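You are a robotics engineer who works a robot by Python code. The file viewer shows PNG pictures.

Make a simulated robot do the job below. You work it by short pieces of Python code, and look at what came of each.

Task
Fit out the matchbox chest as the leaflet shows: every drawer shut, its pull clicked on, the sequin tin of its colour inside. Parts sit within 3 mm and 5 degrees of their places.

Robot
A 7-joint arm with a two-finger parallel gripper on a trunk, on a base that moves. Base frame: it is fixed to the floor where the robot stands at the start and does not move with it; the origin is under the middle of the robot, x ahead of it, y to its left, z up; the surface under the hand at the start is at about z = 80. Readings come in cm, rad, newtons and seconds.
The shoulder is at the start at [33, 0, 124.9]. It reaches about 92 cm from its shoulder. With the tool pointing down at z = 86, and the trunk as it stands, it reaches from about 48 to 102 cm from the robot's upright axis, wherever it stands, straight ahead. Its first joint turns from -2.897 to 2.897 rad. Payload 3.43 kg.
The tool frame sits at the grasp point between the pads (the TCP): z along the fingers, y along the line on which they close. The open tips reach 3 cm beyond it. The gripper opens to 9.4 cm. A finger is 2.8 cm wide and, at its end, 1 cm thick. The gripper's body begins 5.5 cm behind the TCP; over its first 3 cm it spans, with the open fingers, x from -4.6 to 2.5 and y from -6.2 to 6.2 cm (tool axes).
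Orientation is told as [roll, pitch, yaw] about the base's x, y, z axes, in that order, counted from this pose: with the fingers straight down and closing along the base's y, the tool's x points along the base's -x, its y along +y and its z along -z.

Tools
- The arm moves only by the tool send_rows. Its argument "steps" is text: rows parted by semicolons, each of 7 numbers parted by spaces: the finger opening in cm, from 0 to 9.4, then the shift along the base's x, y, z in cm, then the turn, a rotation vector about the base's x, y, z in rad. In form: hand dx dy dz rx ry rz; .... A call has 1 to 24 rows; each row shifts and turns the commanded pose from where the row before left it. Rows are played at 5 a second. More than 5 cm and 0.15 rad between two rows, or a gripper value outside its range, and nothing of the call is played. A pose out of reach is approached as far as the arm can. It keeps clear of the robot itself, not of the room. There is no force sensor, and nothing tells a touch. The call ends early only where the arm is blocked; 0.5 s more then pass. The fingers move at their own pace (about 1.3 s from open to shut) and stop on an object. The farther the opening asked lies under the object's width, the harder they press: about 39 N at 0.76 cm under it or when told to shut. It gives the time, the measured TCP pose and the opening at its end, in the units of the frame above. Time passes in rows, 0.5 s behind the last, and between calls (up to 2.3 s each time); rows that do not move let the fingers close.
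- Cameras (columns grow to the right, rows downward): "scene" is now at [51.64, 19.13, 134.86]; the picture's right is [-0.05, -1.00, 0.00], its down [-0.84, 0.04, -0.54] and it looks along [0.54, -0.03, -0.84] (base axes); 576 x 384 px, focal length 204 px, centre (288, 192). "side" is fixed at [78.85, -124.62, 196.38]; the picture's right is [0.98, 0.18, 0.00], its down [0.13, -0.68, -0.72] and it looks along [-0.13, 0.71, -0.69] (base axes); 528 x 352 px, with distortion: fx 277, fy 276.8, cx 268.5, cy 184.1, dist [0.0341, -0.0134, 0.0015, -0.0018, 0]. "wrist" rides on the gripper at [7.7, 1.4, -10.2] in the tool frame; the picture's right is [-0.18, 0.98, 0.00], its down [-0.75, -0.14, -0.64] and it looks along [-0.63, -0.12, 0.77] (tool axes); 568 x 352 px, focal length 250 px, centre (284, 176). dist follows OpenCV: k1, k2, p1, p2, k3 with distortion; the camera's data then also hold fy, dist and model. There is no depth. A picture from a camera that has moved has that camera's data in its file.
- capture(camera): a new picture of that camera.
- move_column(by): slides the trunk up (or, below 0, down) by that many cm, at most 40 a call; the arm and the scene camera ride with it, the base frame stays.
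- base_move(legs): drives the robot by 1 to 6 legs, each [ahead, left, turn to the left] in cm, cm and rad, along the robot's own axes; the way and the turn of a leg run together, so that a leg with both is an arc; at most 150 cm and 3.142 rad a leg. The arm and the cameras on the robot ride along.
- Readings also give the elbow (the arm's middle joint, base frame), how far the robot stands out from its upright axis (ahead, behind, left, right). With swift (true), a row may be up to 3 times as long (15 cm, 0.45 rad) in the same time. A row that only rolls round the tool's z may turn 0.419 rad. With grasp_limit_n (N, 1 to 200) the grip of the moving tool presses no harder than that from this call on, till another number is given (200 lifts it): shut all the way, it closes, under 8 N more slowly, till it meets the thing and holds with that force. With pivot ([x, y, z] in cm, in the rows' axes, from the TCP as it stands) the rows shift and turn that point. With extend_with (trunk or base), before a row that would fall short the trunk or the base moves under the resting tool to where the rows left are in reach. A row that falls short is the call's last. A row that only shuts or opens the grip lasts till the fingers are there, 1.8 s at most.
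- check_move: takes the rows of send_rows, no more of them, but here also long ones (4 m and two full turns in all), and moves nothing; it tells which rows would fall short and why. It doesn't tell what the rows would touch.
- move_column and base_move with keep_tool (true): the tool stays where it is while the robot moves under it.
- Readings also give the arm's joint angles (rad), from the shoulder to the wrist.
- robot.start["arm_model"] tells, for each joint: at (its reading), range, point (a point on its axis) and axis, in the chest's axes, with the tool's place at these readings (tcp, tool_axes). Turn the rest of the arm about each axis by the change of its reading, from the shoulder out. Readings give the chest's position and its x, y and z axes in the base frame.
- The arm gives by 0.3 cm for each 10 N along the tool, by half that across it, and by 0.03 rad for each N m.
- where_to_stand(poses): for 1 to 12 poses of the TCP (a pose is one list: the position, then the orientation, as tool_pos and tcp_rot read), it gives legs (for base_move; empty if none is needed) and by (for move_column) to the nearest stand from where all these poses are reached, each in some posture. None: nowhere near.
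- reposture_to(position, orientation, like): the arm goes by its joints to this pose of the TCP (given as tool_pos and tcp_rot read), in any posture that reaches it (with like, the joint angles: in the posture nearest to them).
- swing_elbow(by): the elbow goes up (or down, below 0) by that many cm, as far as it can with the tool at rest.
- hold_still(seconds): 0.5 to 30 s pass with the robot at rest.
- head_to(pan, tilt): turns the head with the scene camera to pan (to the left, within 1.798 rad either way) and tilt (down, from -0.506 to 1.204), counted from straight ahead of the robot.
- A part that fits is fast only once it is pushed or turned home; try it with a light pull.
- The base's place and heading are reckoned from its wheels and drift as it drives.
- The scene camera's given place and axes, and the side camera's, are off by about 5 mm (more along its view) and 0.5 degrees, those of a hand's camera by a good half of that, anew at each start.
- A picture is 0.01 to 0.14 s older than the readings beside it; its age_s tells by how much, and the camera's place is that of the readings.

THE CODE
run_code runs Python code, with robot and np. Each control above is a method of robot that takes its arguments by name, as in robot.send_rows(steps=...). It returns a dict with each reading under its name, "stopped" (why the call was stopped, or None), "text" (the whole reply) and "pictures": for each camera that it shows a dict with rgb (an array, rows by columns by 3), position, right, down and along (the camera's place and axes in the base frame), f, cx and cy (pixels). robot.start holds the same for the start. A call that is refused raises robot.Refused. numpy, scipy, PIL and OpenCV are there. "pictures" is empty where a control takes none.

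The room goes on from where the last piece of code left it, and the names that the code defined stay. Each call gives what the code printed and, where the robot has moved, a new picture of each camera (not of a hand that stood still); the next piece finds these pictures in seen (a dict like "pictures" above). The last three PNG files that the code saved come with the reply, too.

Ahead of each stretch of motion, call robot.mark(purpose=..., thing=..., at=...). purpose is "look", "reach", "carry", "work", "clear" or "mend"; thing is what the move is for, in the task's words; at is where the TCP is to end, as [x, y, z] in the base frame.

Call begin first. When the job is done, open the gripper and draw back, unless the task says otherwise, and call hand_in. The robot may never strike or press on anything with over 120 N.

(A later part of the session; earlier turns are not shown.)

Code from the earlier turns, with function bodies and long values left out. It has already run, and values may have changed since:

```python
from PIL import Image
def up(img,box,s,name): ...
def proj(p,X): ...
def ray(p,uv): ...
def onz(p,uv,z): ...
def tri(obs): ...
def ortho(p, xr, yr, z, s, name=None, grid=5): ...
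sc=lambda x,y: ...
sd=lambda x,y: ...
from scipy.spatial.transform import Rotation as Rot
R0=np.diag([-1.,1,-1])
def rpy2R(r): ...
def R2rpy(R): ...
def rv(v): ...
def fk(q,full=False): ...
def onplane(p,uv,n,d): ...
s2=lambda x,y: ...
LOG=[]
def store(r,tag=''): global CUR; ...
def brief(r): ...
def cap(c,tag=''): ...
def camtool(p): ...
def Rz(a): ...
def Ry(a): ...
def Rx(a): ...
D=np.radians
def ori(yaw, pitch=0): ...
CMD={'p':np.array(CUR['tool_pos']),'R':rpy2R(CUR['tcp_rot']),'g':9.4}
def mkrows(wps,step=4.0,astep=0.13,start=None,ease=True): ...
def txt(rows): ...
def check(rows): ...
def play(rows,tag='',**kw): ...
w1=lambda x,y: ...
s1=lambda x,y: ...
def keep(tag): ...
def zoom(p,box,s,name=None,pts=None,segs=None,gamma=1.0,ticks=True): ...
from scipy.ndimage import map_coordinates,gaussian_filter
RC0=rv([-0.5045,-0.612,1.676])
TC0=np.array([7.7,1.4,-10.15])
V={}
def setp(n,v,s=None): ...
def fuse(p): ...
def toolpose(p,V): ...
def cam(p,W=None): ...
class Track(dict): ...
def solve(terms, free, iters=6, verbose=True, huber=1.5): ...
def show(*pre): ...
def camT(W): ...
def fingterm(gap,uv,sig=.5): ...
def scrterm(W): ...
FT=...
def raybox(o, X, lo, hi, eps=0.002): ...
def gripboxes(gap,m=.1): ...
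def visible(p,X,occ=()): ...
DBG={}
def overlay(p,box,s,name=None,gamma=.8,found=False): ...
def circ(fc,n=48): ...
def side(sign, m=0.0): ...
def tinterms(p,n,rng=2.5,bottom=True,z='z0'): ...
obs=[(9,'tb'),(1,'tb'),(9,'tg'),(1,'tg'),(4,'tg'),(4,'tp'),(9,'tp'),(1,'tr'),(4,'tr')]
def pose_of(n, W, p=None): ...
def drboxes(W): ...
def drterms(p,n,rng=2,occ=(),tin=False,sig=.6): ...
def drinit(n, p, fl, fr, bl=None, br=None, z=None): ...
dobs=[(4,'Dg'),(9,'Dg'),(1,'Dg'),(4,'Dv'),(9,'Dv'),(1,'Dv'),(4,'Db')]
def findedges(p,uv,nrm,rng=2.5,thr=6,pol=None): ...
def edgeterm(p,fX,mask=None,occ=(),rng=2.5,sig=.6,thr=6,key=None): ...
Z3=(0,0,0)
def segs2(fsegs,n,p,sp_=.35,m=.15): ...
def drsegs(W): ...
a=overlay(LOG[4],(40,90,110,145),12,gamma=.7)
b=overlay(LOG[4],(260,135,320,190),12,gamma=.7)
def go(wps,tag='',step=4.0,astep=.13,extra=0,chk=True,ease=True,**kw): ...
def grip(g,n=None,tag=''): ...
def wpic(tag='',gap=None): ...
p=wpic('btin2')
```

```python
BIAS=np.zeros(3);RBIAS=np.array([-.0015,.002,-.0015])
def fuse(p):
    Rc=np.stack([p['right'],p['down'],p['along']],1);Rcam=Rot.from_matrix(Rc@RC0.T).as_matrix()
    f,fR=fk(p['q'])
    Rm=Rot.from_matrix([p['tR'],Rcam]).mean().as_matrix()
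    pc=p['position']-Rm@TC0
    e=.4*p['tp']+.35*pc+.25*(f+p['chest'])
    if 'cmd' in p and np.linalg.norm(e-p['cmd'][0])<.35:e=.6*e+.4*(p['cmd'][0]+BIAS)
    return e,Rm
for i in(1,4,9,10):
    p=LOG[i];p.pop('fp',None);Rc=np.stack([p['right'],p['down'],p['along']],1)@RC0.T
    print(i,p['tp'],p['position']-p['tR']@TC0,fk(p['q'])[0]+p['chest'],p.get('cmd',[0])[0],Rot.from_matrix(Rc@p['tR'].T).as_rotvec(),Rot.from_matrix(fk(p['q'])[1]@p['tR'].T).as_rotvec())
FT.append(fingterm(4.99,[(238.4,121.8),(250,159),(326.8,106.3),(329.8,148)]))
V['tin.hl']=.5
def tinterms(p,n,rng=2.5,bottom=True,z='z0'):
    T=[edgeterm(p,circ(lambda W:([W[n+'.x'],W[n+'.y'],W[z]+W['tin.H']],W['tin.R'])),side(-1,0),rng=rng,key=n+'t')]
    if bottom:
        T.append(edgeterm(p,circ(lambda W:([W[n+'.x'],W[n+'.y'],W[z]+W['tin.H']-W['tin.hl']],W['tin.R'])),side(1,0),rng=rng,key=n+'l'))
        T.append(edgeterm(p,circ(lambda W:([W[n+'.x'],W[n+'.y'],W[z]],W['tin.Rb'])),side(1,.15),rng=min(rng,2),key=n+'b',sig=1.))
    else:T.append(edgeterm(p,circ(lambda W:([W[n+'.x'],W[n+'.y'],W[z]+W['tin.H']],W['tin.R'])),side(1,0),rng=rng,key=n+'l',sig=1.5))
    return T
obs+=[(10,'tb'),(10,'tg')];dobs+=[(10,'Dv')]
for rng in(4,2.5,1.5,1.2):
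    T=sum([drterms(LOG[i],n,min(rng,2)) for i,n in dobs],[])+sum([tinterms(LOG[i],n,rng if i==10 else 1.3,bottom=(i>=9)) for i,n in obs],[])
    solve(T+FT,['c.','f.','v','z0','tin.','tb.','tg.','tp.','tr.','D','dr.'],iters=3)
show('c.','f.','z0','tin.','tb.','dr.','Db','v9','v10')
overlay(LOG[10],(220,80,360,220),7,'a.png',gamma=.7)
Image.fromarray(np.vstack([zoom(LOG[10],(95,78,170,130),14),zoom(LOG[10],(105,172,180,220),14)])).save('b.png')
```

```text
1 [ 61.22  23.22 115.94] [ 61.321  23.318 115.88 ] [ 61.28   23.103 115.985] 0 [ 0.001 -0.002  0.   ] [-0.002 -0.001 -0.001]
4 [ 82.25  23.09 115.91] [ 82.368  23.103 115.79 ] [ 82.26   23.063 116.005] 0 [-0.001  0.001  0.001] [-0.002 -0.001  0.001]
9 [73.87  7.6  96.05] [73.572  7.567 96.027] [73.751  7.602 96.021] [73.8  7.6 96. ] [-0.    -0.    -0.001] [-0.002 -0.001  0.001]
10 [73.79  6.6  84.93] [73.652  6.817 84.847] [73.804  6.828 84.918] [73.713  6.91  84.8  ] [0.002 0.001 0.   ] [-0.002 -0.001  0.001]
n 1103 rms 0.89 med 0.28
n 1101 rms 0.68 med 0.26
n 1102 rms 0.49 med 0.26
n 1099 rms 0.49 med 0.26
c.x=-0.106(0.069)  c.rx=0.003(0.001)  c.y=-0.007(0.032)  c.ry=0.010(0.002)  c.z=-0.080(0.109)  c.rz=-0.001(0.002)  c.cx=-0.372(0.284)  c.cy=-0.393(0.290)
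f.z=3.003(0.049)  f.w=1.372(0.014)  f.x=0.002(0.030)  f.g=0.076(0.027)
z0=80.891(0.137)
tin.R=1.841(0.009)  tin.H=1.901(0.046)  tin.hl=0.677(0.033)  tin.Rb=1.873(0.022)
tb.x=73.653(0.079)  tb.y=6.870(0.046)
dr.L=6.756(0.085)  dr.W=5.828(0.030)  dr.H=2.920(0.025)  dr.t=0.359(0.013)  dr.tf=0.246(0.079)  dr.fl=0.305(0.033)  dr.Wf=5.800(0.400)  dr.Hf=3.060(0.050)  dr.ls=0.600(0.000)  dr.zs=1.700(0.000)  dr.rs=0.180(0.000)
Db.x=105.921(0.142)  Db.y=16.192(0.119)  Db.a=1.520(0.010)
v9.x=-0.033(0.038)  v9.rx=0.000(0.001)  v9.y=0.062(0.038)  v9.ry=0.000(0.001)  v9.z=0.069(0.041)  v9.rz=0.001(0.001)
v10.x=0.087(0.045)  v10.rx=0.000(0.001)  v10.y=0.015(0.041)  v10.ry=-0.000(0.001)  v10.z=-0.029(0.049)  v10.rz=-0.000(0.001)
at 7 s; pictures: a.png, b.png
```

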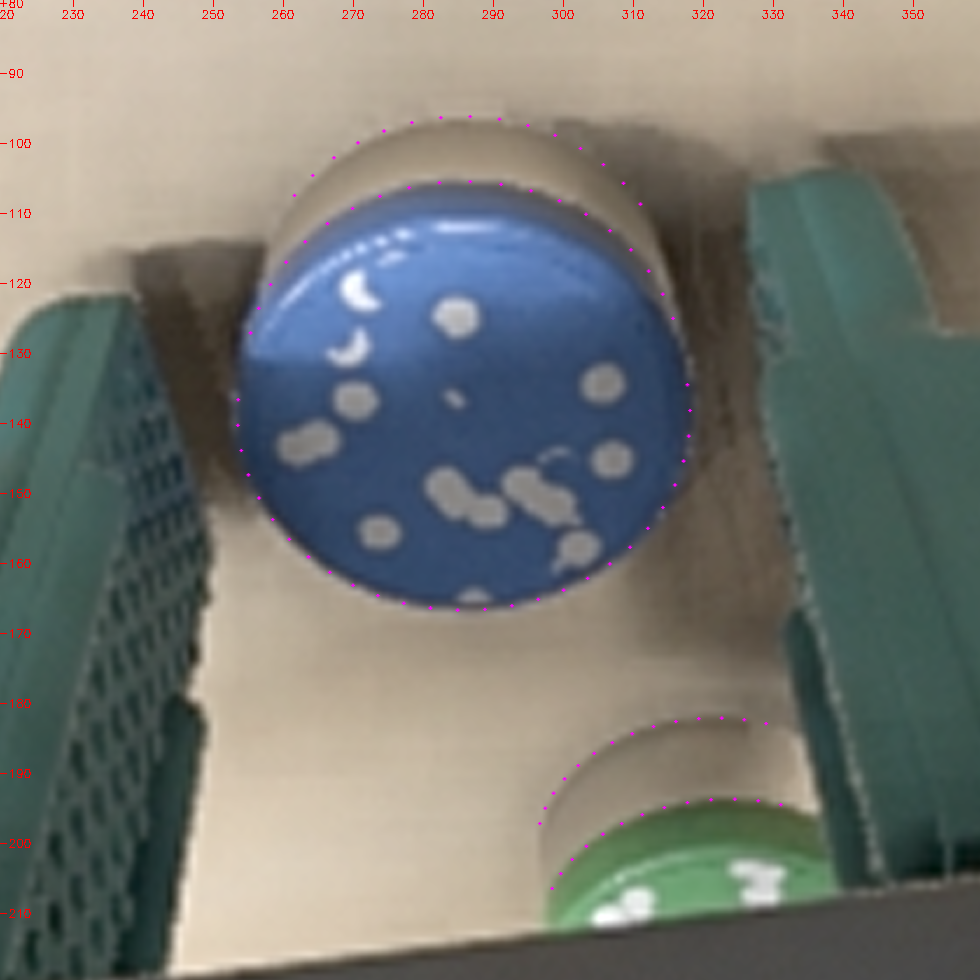

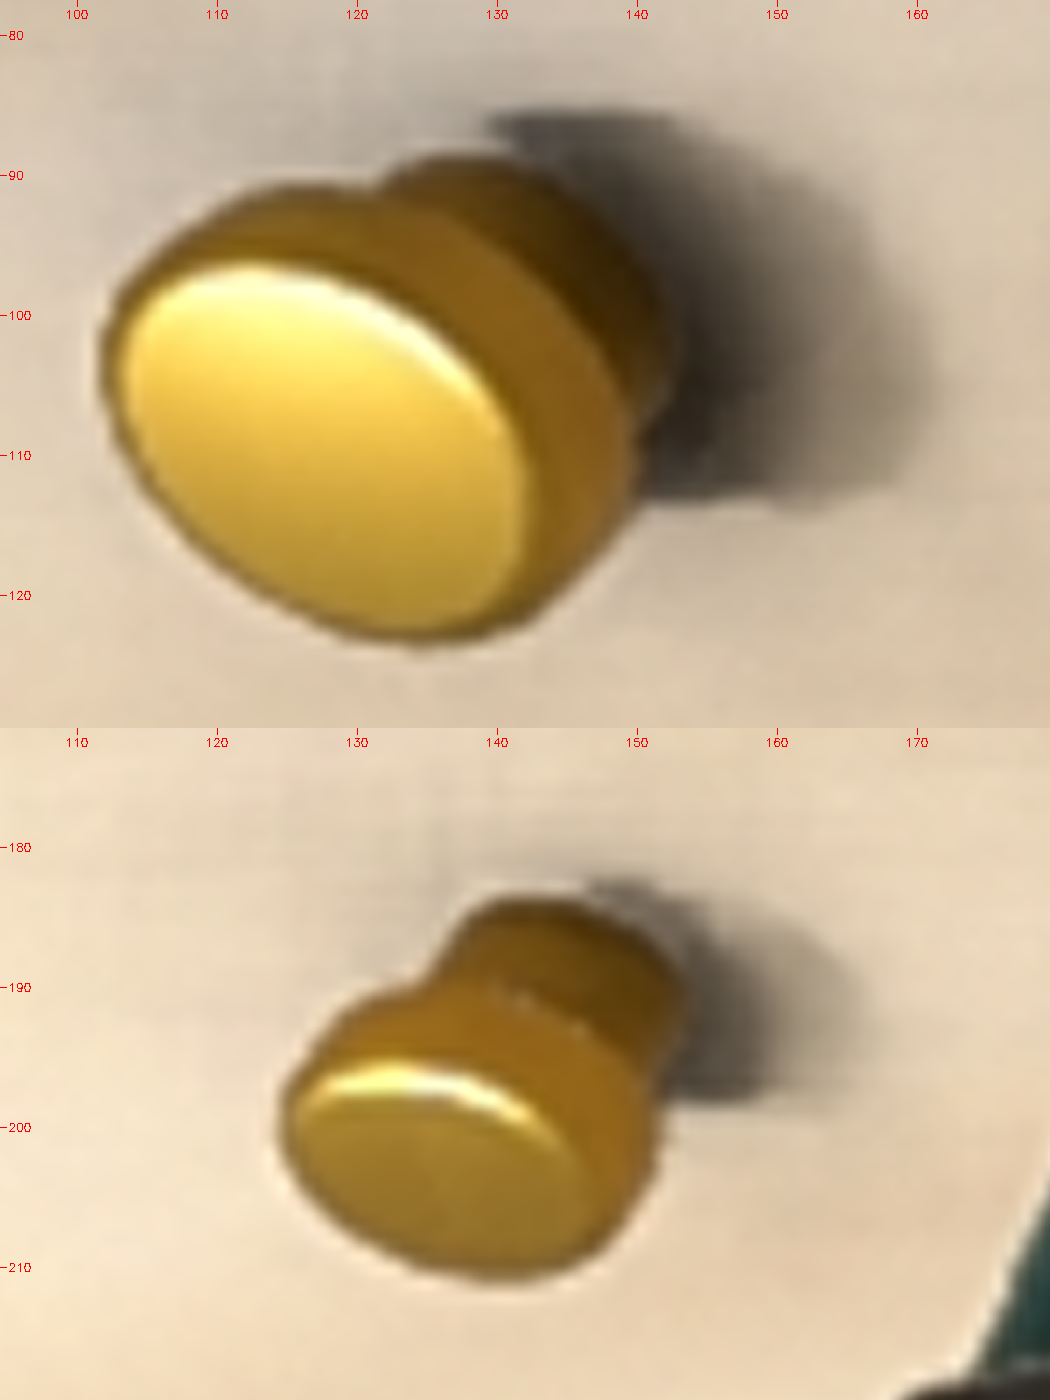

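```python
def drcentre(n):
    t,R=pose_of(n,V);return t+R@[(V['dr.tf']+V['dr.L']-V['dr.t'])/2,0,0]
grip(0,12)
p=wpic('btin3')
c=drcentre('Db');yaw=np.degrees(V['Db.a'])-90
robot.mark(purpose='carry',thing='blue sequin tin',at=[c[0],c[1],85.1])
go([([75,7.4,89.5],None,0),([90,14,94.5],None,0),([c[0],c[1],93],ori(yaw),0)],'btin4')
p=wpic('btin4')
zoom(p,(200,40,380,220),7,'a.png',gamma=.7)
```

```text
t 9.1 pos [73.77, 6.64, 84.92] rot [-0.004, 0.003, -0.054] gap 3.68 stopped None 
 q [-1.62, 1.215, 2.107, 2.367, -0.948, -1.485, -0.82] elbow [55.35, 34.2, 110.26] base [20.74, -0.03, -0.003] chest [53.94, -0.04, 125.08]
 err [ 0.057 -0.27   0.12 ] [-0.004  0.003 -0.002] rows 1
pic 11 camtool [  7.86    1.59  -10.063] fused-cmd [-0.013 -0.077  0.05 ] [-0.002  0.004 -0.001]
t 11.9 pos [106.23, 19.49, 93.09] rot [-0.004, 0.003, -0.054] gap 3.68 stopped None 
 q [-1.059, 1.372, 1.602, 1.276, -1.395, -1.487, -0.173] elbow [75.03, 29.69, 117.22] base [20.99, 0.07, -0.007] chest [53.92, -0.2, 124.47]
 err [ 0.141 -0.019  0.09 ] [-0.004  0.003 -0.003] rows 11
pic 12 camtool [  7.727   1.536 -10.293] fused-cmd [0.064 0.01  0.081] [-0.003  0.005 -0.003]
at 12 s; pictures: scene, wrist, side, a.png
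```

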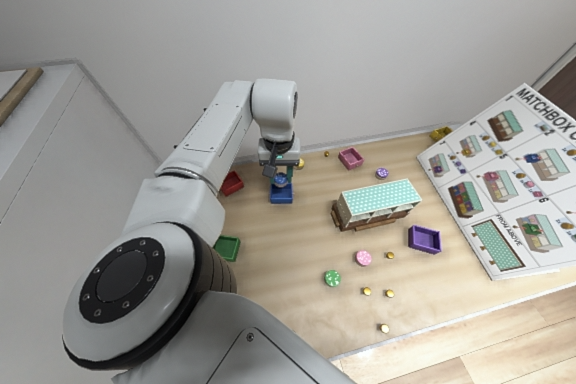

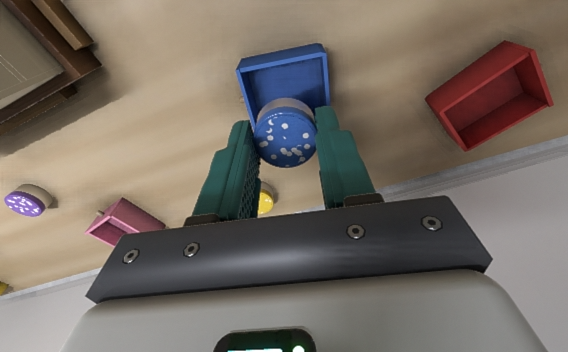

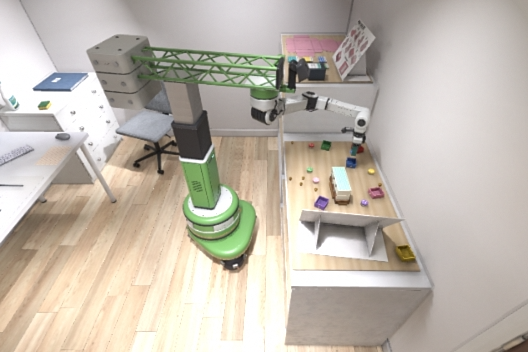

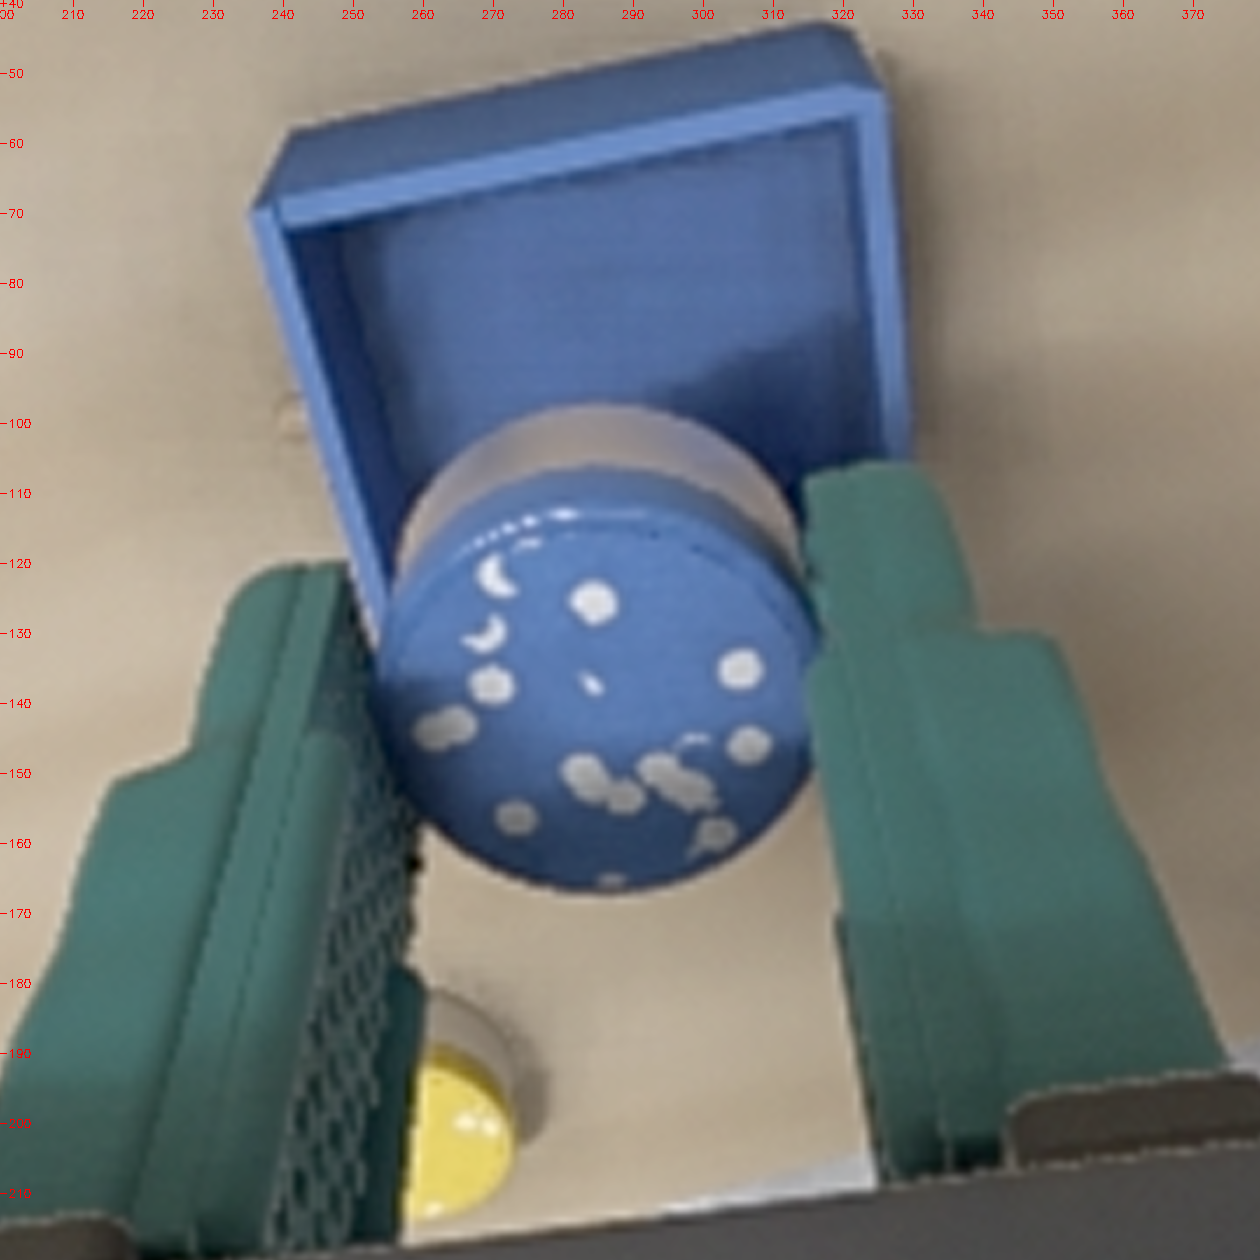

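```python
def heldtin(p):
    t,R=toolpose(p,V);return [(t,R,[([-2.05,-2.0,1.9],[2.05,2.0,4.1])])]
def fitdr(n,p,occ=(),tin=False,free=None,rngs=(4,2.5,1.5,1.2)):
    for rng in rngs:
        T=drterms(p,n,rng,occ,tin);solve(T,free or [n+'.'],iters=3,verbose=False)
    r=np.concatenate([f(V) for f in T]);print(n,'n',len(r),'rms',np.sqrt((r**2).mean()).round(2));show(n+'.')
p=LOG[12]
zoom(p,(415,30,565,160),8,'b.png',gamma=.7)
fitdr('Db',p,heldtin(p))
overlay(p,(220,35,350,140),10,'a.png',gamma=.7)
```

```text
Db n 70 rms 0.64
Db.x=106.177(0.014)  Db.y=16.198(0.011)  Db.a=1.522(0.004)
at 12 s; pictures: b.png, a.png
```

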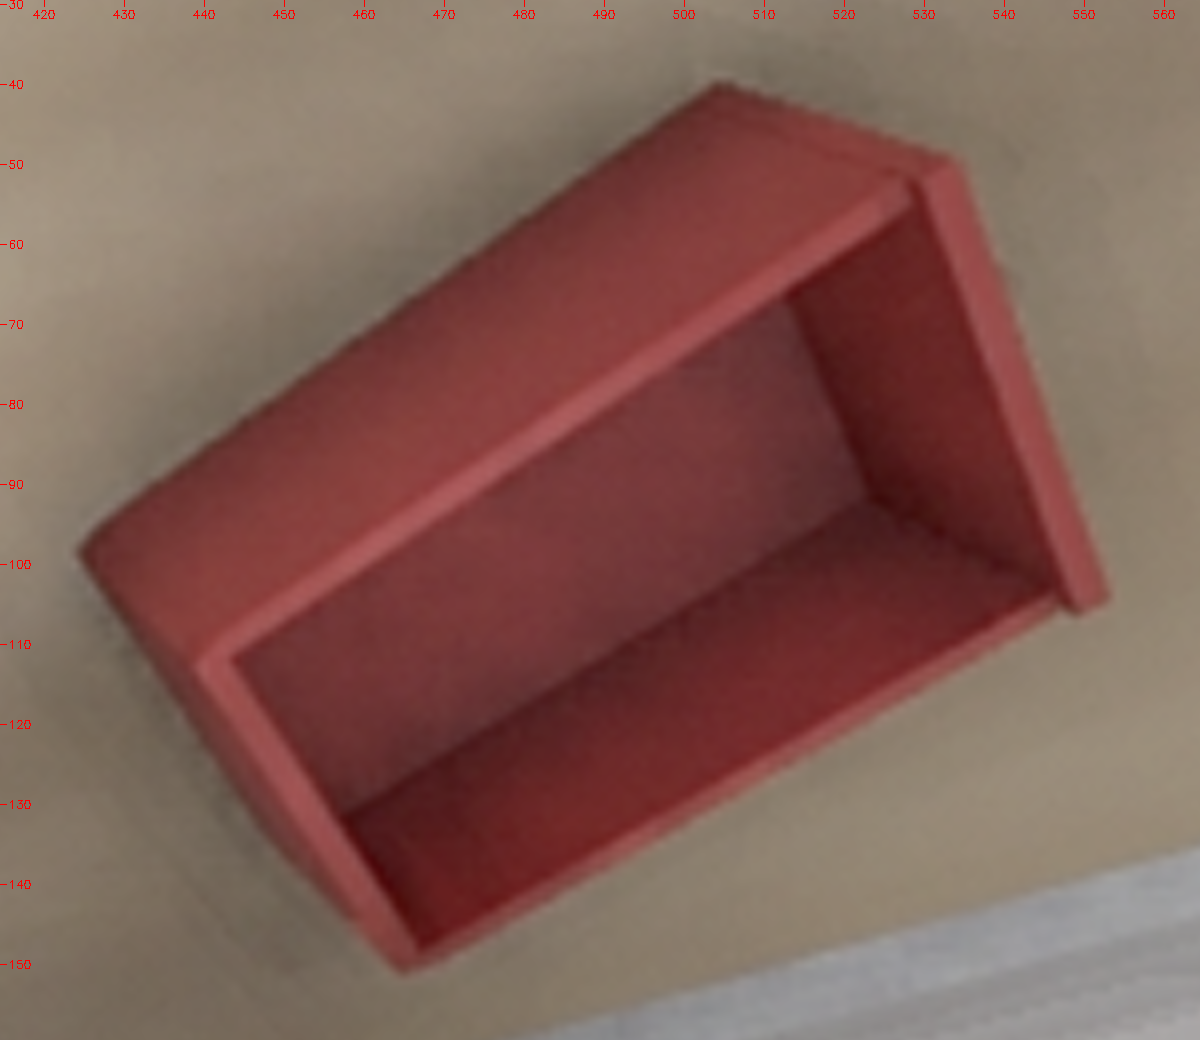

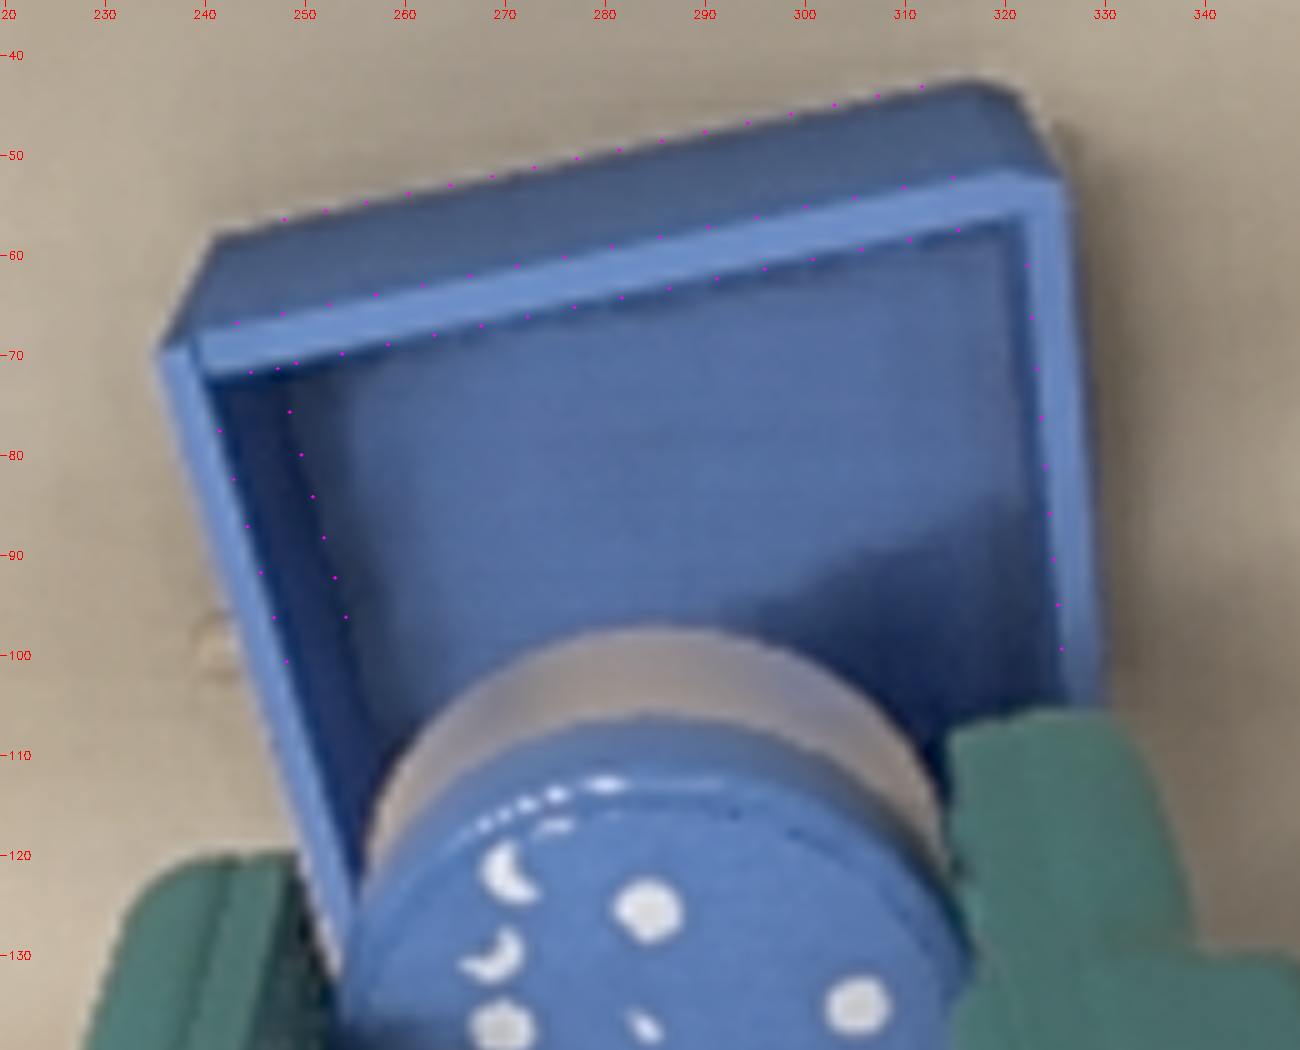

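```python
FAR=[False]
def drsegs(W):
    L,w,H,t,tf,fl,wf,Hf=[W['dr.'+k] for k in('L','W','H','t','tf','fl','W','Hf')];w/=2;wf/=2;c=.6;S_=[]
    for s in(1,-1):
        S_+=[((tf,s*w,H),(L-c,s*w,H),(0,-s,0),(0,s,0)),((tf,s*(w-t),H),(L-c,s*(w-t),H),(0,s,0),Z3),((0,s*w,0),(L-c,s*w,0),Z3,(0,s,0)),((tf,s*(w-t),fl),(L-t,s*(w-t),fl),Z3,(0,-s,0)),((0,s*wf,0),(0,s*wf,Hf),Z3,(-1,0,0)),((0,s*wf,0),(0,s*wf,Hf),Z3,(1,s*1.5,0))]
        if FAR[0]:S_+=[((tf,s*w,H),(L-c,s*w,H),Z3,(0,-s,0))]
    S_+=[((L,-w+c,H),(L,w-c,H),(-1,0,0),(1,0,0)),((L-t,-w+t,H),(L-t,w-t,H),(1,0,0),Z3),((L-t,-w+t,fl),(L-t,w-t,fl),Z3,(-1,0,0)),((tf,-w+t,fl),(tf,w-t,fl),Z3,(1,0,0)),((0,-wf,Hf),(0,wf,Hf),(1,0,0),(-1,0,0)),((tf,-w+t,Hf),(tf,w-t,Hf),(-1,0,0),Z3),((0,-wf,0),(0,wf,0),Z3,(-1,0,0))]
    if FAR[0]:S_+=[((L,-w+c,H),(L,w-c,H),Z3,(-1,0,0)),((0,-wf,Hf),(0,wf,Hf),Z3,(1,0,0))]
    return S_
def segs2(fsegs,n,p,sp_=.35,m=.15):
    S0=np.array(fsegs(V),float);idx=[];fr=[];far=FAR[0]
    for i,s in enumerate(S0):
        l=np.linalg.norm(s[1]-s[0]);k=max(1,int((l-2*m)/sp_));mm=min(m/l,.4)
        idx+=[i]*k;fr+=list(mm+(1-2*mm)*(np.arange(k)+.5)/k)
    idx=np.array(idx);fr=np.array(fr)[:,None]
    def f(W):
        FAR[0]=far;S_=np.array(fsegs(W),float)[idx];t,R=pose_of(n,W,p);d=S_[:,1]-S_[:,0]
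        return t+(S_[:,0]+fr*d)@R.T,(d/np.linalg.norm(d,axis=1)[:,None])@R.T,S_[:,2]@R.T,S_[:,3]@R.T
    return f
def drterms(p,n,rng=2,occ=(),tin=False,sig=.6):
    c=cam(p);t,R=pose_of(n,V,p);B=drboxes(V);dist=np.linalg.norm(t-c['position'])
    FAR[0]=rng<=1.5 and dist<30
    if tin:B=B+[([V['dr.L']/2-2,-2,0],[V['dr.L']/2+2,2,2.2])]
    return [edgeterm(p,segs2(drsegs,n,p),occ=[(t,R,B)]+list(occ),rng=rng,key=n,sig=sig*(1 if dist<30 else 2),thr=5)]
def drboxes(W):
    L,w,H,t,tf,fl,wf,Hf=[W['dr.'+k] for k in('L','W','H','t','tf','fl','W','Hf')];w/=2;wf/=2
    return [([0,-wf,0],[tf,wf,Hf]),([0,-w,0],[L,w,fl]),([0,w-t,0],[L,w,H]),([0,-w,0],[L,-w+t,H]),([L-t,-w,0],[L,w,H])]
V['dr.tf']=.3;V['dr.t']=.3;V['dr.L']=6.75;V['dr.W']=5.75
drinit('Dr',p,(534.3,49.5),(553.5,104),(438.5,112),(464.5,151.5));fitdr('Dr',p)
dobs=[(i,n,(),False) for i,n in dobs]+[(12,'Db',heldtin(p),False),(12,'Dr',(),False)]
def allterms(rng=1.3):
    return sum([drterms(LOG[i],n,rng,o,tn) for i,n,o,tn in dobs],[])+sum([tinterms(LOG[i],n,rng,bottom=(i>=9)) for i,n in obs],[])+FT
for rng in(2,1.5,1.2):solve(allterms(rng),['c.','f.','v','z0','tin.','tb.','tg.','tp.','tr.','D','dr.'],iters=3)
show('c.','z0','tin.','dr.','Db','Dr','v12')
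def heldtinfit(p):
    for k,v in dict(x=0,y=0,z=2.05).items():setp('htin.'+k,v,1)
    def fc(dz):
        def g(W):
            t,R=toolpose(p,W);return t+R@[W['htin.x'],W['htin.y'],W['htin.z']+dz(W)],W['tin.R'],R
        return circ(g)
    for rng in(4,2,1.2):
        T=[edgeterm(p,fc(lambda W:0),side(-1,0),rng=rng,key='ht'),edgeterm(p,fc(lambda W:W['tin.hl']),side(1,0),rng=rng,key='hl'),edgeterm(p,fc(lambda W:W['tin.H']),side(1,.15),rng=rng,key='hb')]
        solve(T,['htin.'],iters=3,verbose=False)
    show('htin.')
heldtinfit(p)
overlay(p,(220,35,350,180),8,'a.png',gamma=.7);overlay(p,(415,30,565,160),8,'b.png',gamma=.7)
c=drcentre('Db');print(c,toolpose(p,V)[0],CMD['p'])
```

```text
Dr W 5.722831983134896 L 6.834122126674672
Dr n 117 rms 0.19
Dr.x=109.330(0.022)  Dr.y=38.721(0.017)  Dr.a=-1.019(0.006)
n 1318 rms 0.5 med 0.17
n 1332 rms 0.46 med 0.16
n 1331 rms 0.42 med 0.16
c.x=-0.081(0.068)  c.rx=0.004(0.001)  c.y=0.015(0.029)  c.ry=0.008(0.002)  c.z=-0.054(0.108)  c.rz=0.000(0.002)  c.cx=-0.470(0.275)  c.cy=-0.500(0.285)
z0=80.806(0.132)
tin.R=1.848(0.008)  tin.H=1.928(0.050)  tin.hl=0.685(0.033)  tin.Rb=1.872(0.023)
dr.L=6.758(0.031)  dr.W=5.769(0.034)  dr.H=2.951(0.032)  dr.t=0.310(0.012)  dr.tf=0.293(0.018)  dr.fl=0.336(0.039)  dr.Wf=5.800(0.400)  dr.Hf=3.182(0.048)  dr.ls=0.600(0.000)  dr.zs=1.700(0.000)  dr.rs=0.180(0.000)
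Db.x=106.143(0.094)  Db.y=16.130(0.058)  Db.a=1.522(0.004)
Dr.x=109.343(0.113)  Dr.y=38.689(0.097)  Dr.a=-1.019(0.007)
v12.x=-0.050(0.053)  v12.rx=-0.000(0.001)  v12.y=-0.010(0.051)  v12.ry=-0.000(0.001)  v12.z=-0.016(0.053)  v12.rz=-0.000(0.001)
htin.x=0.127(0.019)  htin.y=0.016(0.010)  htin.z=2.023(0.036)
[106.308  19.497  80.806] [106.103  19.509  93.065] [106.089  19.509  93.   ]
at 12 s; pictures: a.png, b.png
```

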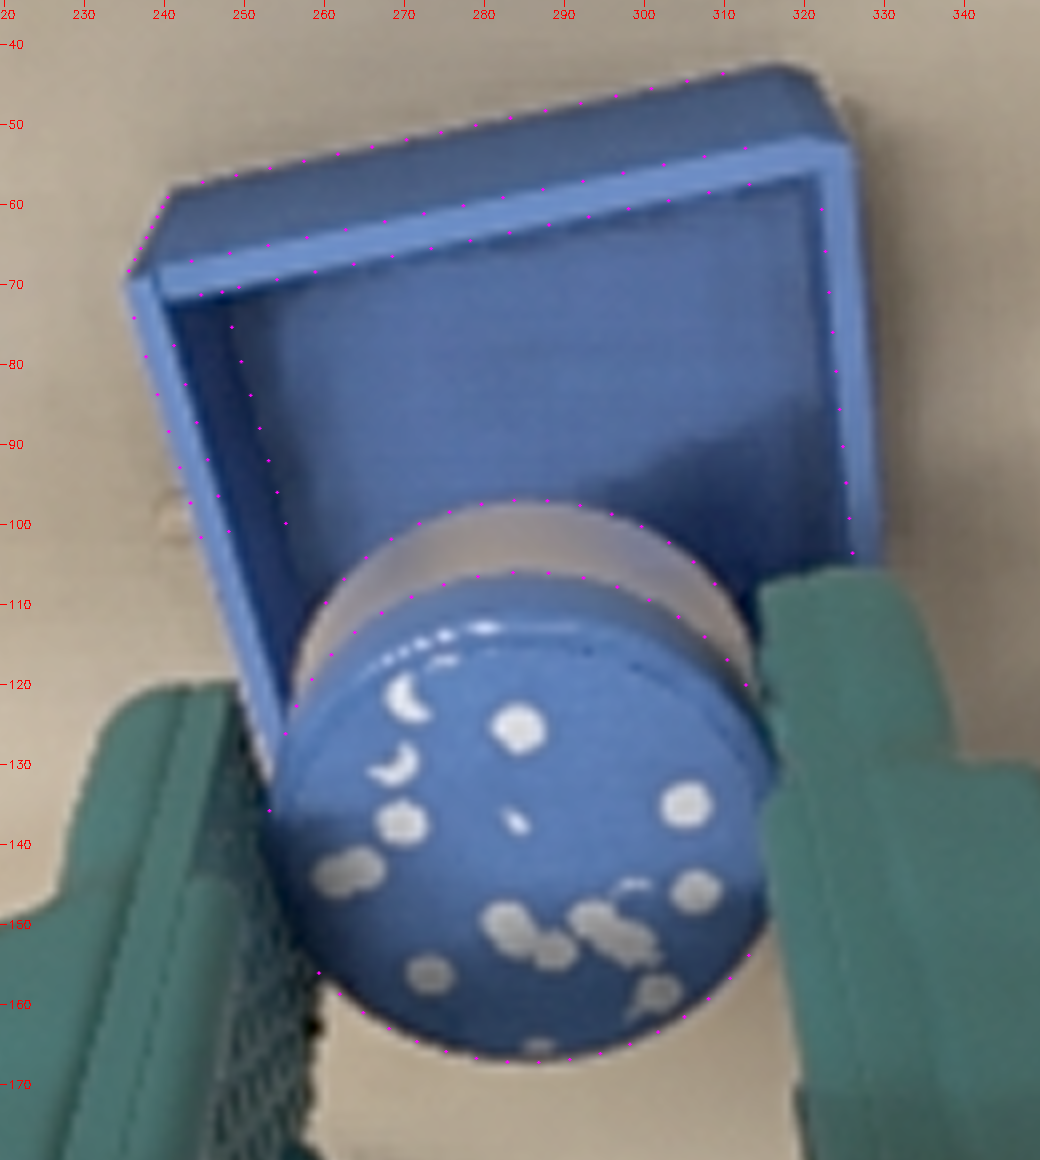

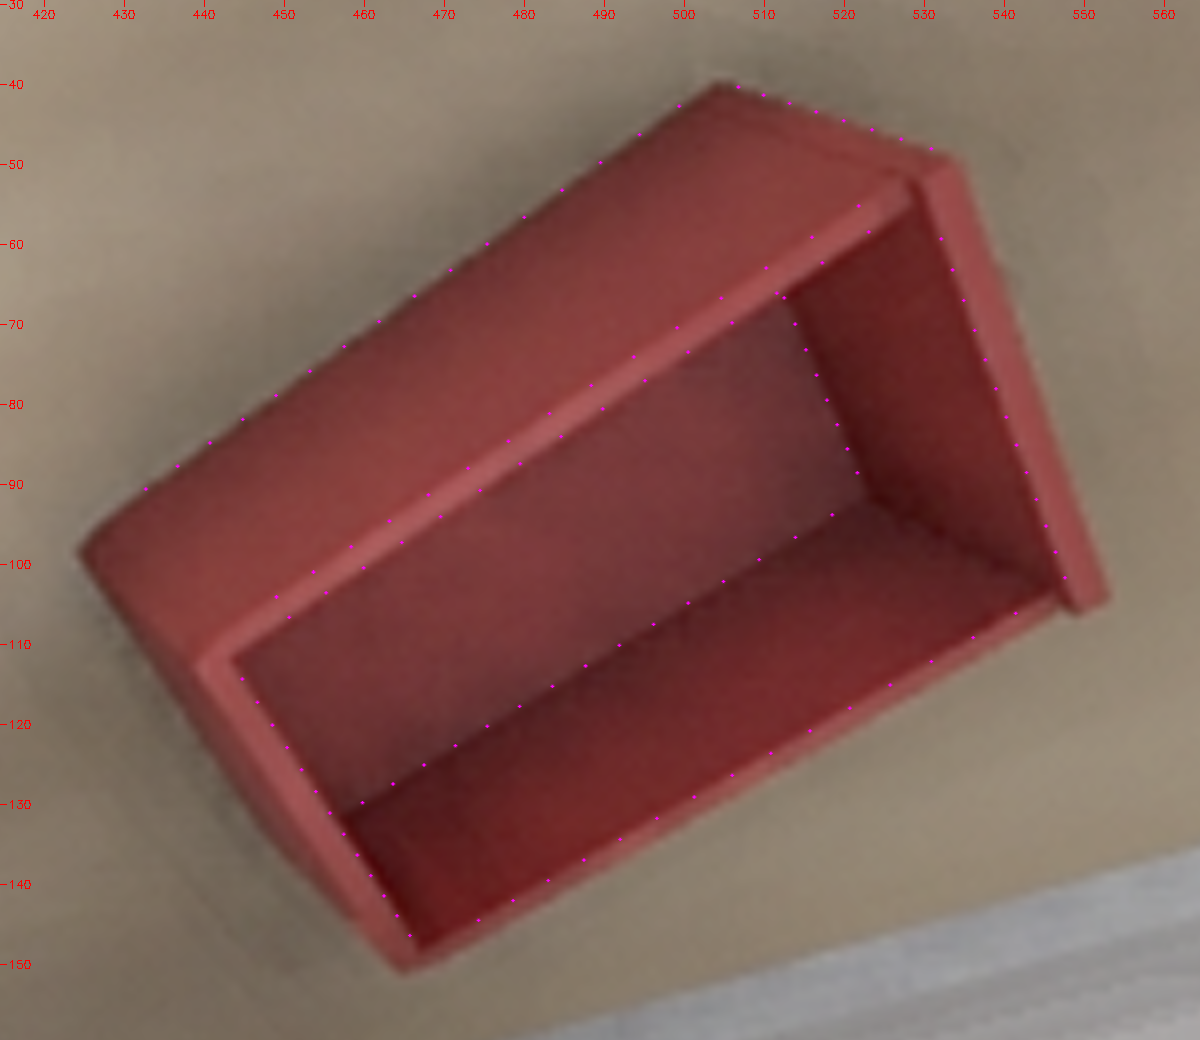

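```python
R=ori(np.degrees(V['Db.a'])-90);tgt=c-R@[V['htin.x'],V['htin.y'],0]
go([([tgt[0],tgt[1],87.5],R,0)],'btin5',step=3)
p=wpic('btin5');fitdr('Db',p,heldtin(p),rngs=(2.5,1.5,1.2));print(drcentre('Db'),toolpose(p,V)[0],CMD['p'])
overlay(p,(200,50,380,200),7,'a.png',gamma=.7)
```

```text
t 12.9 pos [106.5, 19.39, 87.57] rot [-0.004, 0.003, -0.054] gap 3.68 stopped None 
 q [-1.037, 1.293, 1.646, 1.199, -1.342, -1.407, -0.14] elbow [75.19, 28.58, 114.44] base [21.0, 0.07, -0.007] chest [54.04, -0.17, 124.76]
 err [ 0.066 -0.085  0.07 ] [-0.004  0.003 -0.005] rows 3
pic 13 camtool [  7.769   1.584 -10.093] fused-cmd [0.015 0.01  0.025] [-0.003  0.004 -0.006]
Db n 75 rms 0.32
Db.x=106.223(0.010)  Db.y=16.118(0.008)  Db.a=1.521(0.003)
[106.39   19.484  80.806] [106.45   19.485  87.525] [106.434  19.475  87.5  ]
at 13 s; pictures: scene, wrist, side, a.png
```

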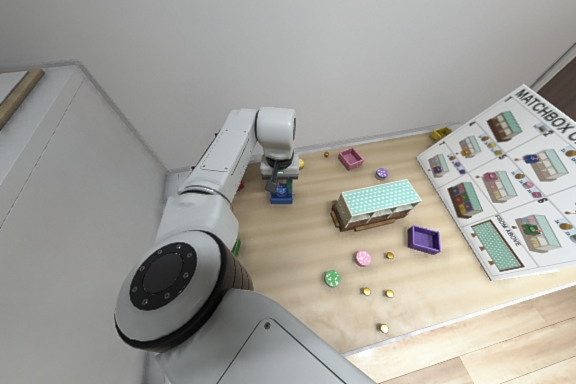

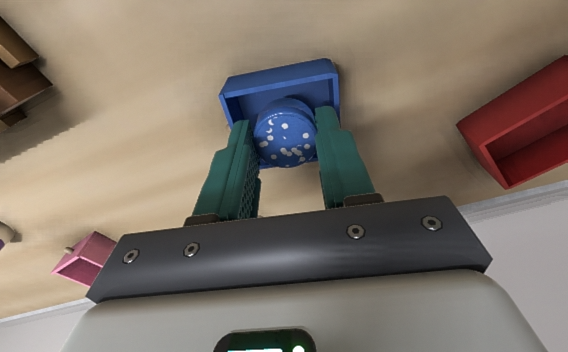

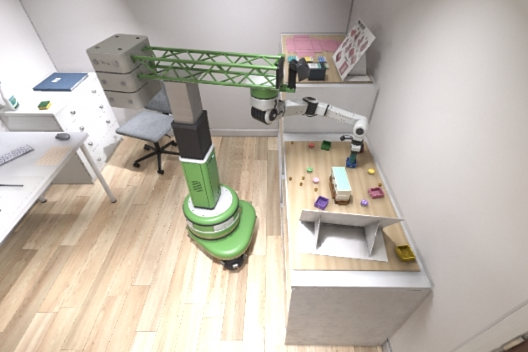

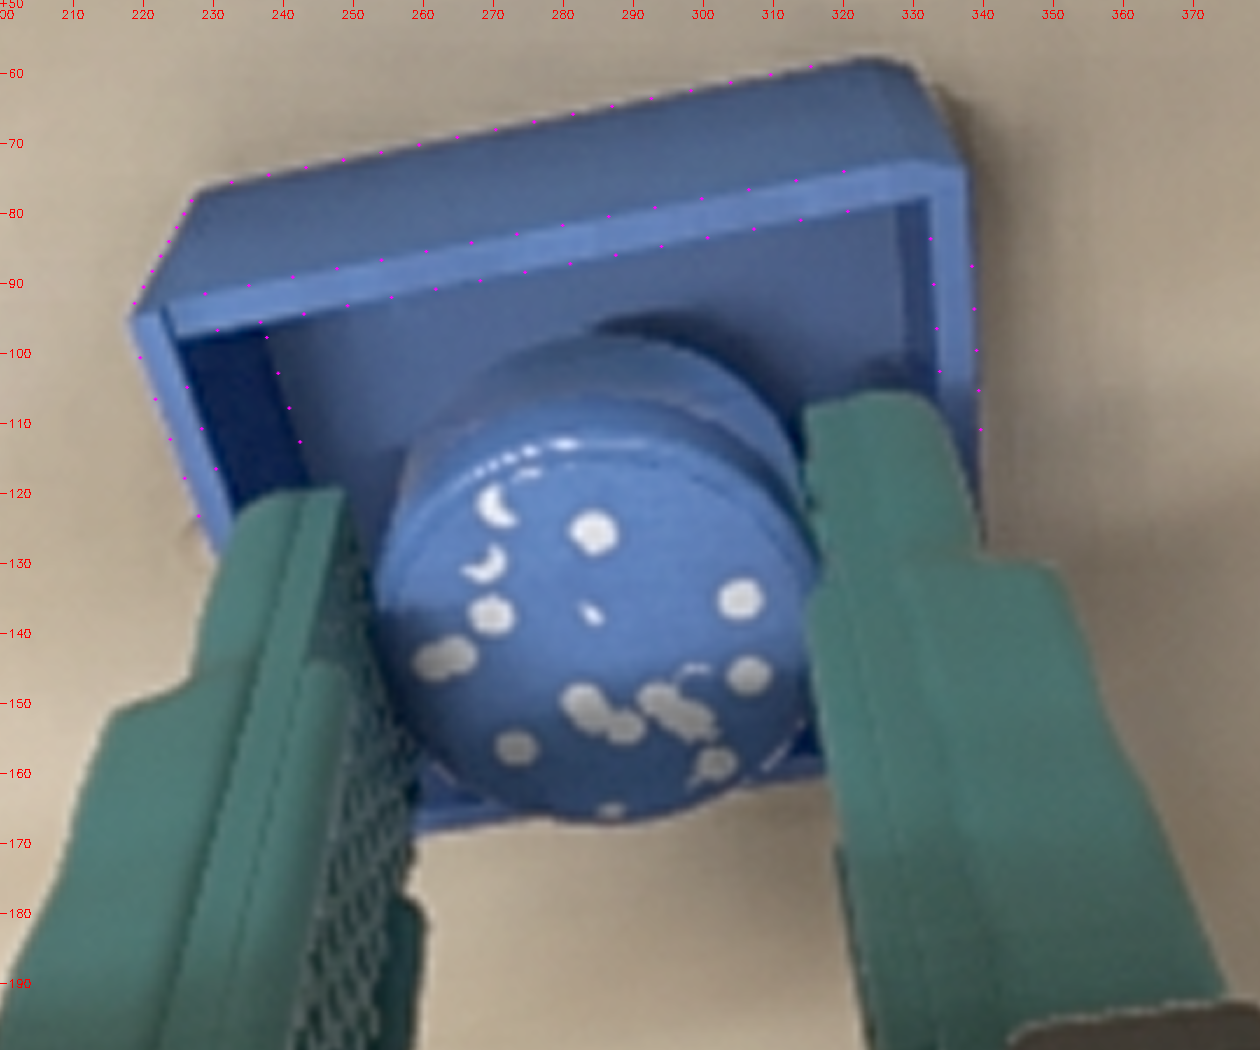

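```python
dobs.append((13,'Db',heldtin(p),False))
c=drcentre('Db');tgt=c-R@[V['htin.x'],V['htin.y'],0]
go([([tgt[0],tgt[1],85.1],R,0)],'btin6',step=1.5)
robot.mark(purpose='clear',thing='blue sequin tin',at=[tgt[0],tgt[1],88.5])
grip(4.0)
p=wpic('btin6');zoom(p,(200,70,380,200),7,'a.png',gamma=.7)
```

```text
t 13.8 pos [106.52, 19.38, 85.29] rot [-0.004, 0.003, -0.054] gap 3.68 stopped None 
 q [-1.021, 1.258, 1.651, 1.155, -1.318, -1.377, -0.12] elbow [75.53, 28.09, 113.12] base [21.0, 0.07, -0.007] chest [54.03, -0.18, 124.76]
 err [ 0.003 -0.082  0.19 ] [-0.004  0.003 -0.005] rows 3
t 14.3 pos [106.74, 19.4, 85.22] rot [-0.005, 0.004, -0.047] gap 3.97 stopped None 
 q [-1.019, 1.255, 1.651, 1.154, -1.316, -1.377, -0.126] elbow [75.52, 27.52, 113.06] base [21.0, 0.07, -0.007] chest [54.05, -0.17, 124.74]
 err [ 0.223 -0.062  0.12 ] [-0.005  0.004  0.002] rows 1
pic 14 camtool [  7.74    1.48  -10.007] fused-cmd [ 0.12  -0.025  0.029] [-0.004  0.004  0.003]
at 14 s; pictures: scene, wrist, side, a.png
```

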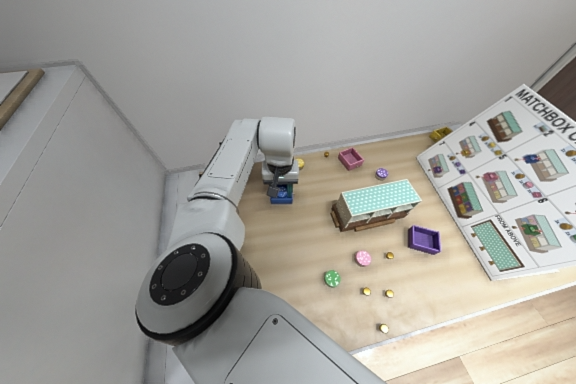

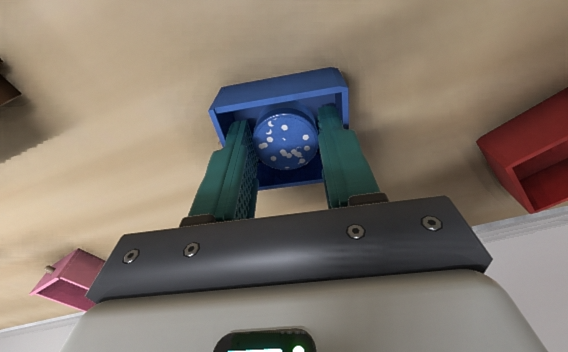

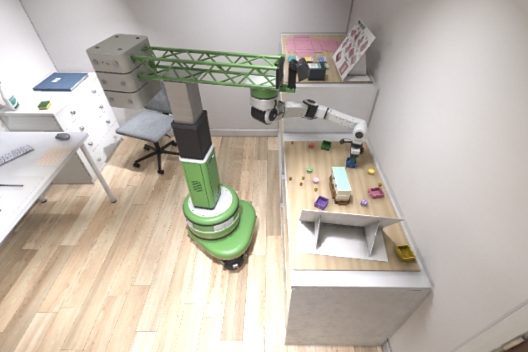

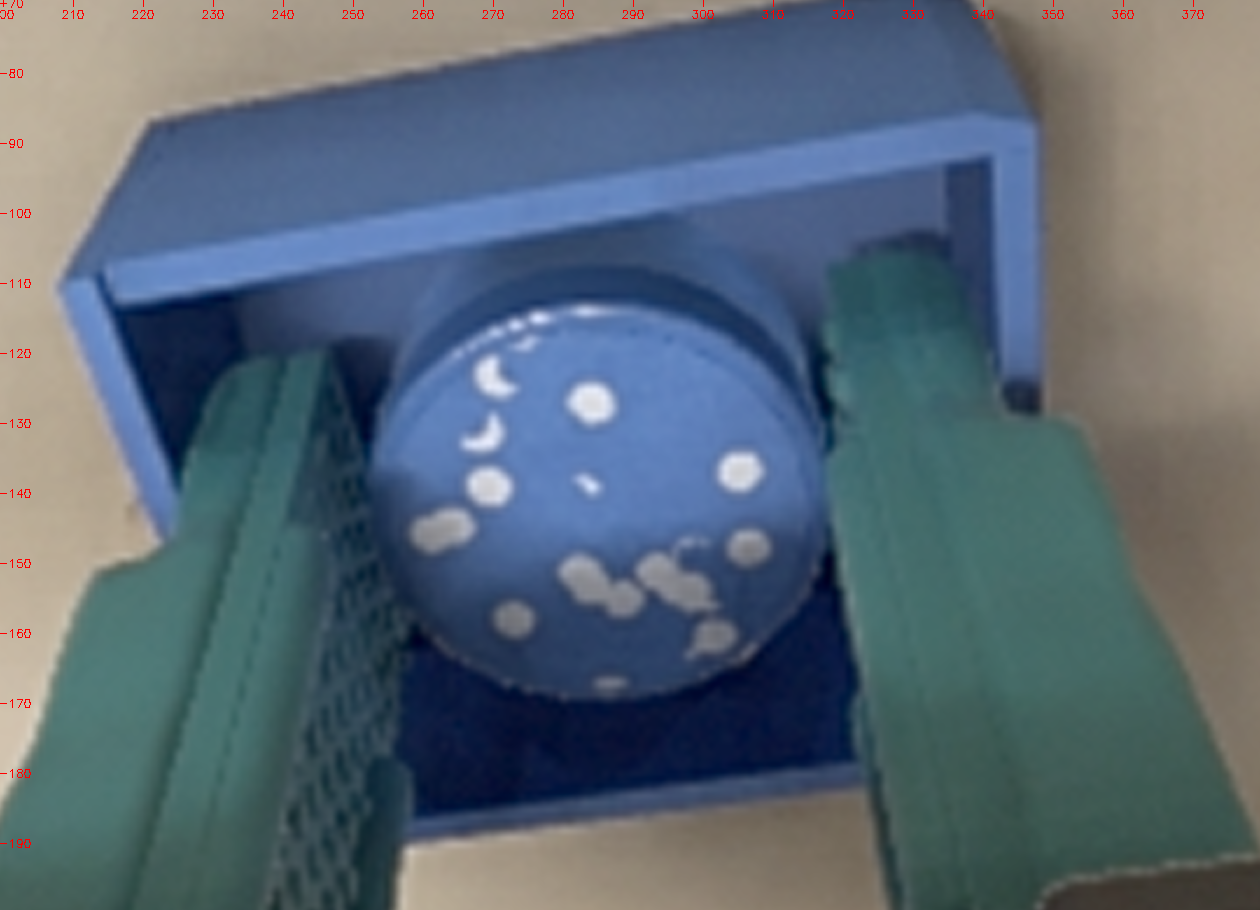

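```python
fitdr('Db',p,(),True,rngs=(2.5,1.5,1.2))
def drgrasp(n,pitch,low=.55,front=2.4):
    t,Rd=pose_of(n,V);a=D(pitch)
    loc=np.array([front-(3*np.sin(a)+1.4*np.cos(a)),0,low+3*np.cos(a)+1.4*abs(np.sin(a))])
    return t+Rd@loc,Rd@ori(0,pitch)
G,RG=drgrasp('Db',20);print(G)
robot.mark(purpose='reach',thing='blue drawer',at=list(G))
p0=CMD['p'].copy();y0=np.degrees(V['Db.a'])
go([(p0+[0,0,3.3],None,4.0),((p0+G)/2+[0,0,6],ori(y0-55,6),6),(G+[0,0,4.2],RG,7.4),(G,RG,7.4)],'bdr1',step=2.5)
p=wpic('bdr1');fitdr('Db',p,(),True,rngs=(4,2.5,1.5,1.2))
overlay(p,(190,70,390,220),7,'a.png',gamma=.7)
```

```text
Db n 89 rms 0.43
Db.x=106.272(0.009)  Db.y=16.139(0.008)  Db.a=1.522(0.003)
[106.275  16.197  84.654]
t 18.1 pos [106.42, 16.13, 84.73] rot [0.001, -0.351, 1.519] gap 7.41 stopped None 
 q [-0.916, 1.227, 1.641, 1.321, -0.927, -1.56, -1.984] elbow [78.07, 25.3, 112.09] base [21.0, 0.07, -0.007] chest [54.04, -0.17, 124.74]
 err [ 0.145 -0.067  0.076] [ 0.002  0.001 -0.002] rows 17
pic 15 camtool [  7.665   1.531 -10.047] fused-cmd [ 0.078 -0.016  0.026] [ 0.001  0.001 -0.003]
Db n 109 rms 0.41
Db.x=106.187(0.008)  Db.y=15.952(0.009)  Db.a=1.523(0.003)
at 18 s; pictures: scene, wrist, side, a.png
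```

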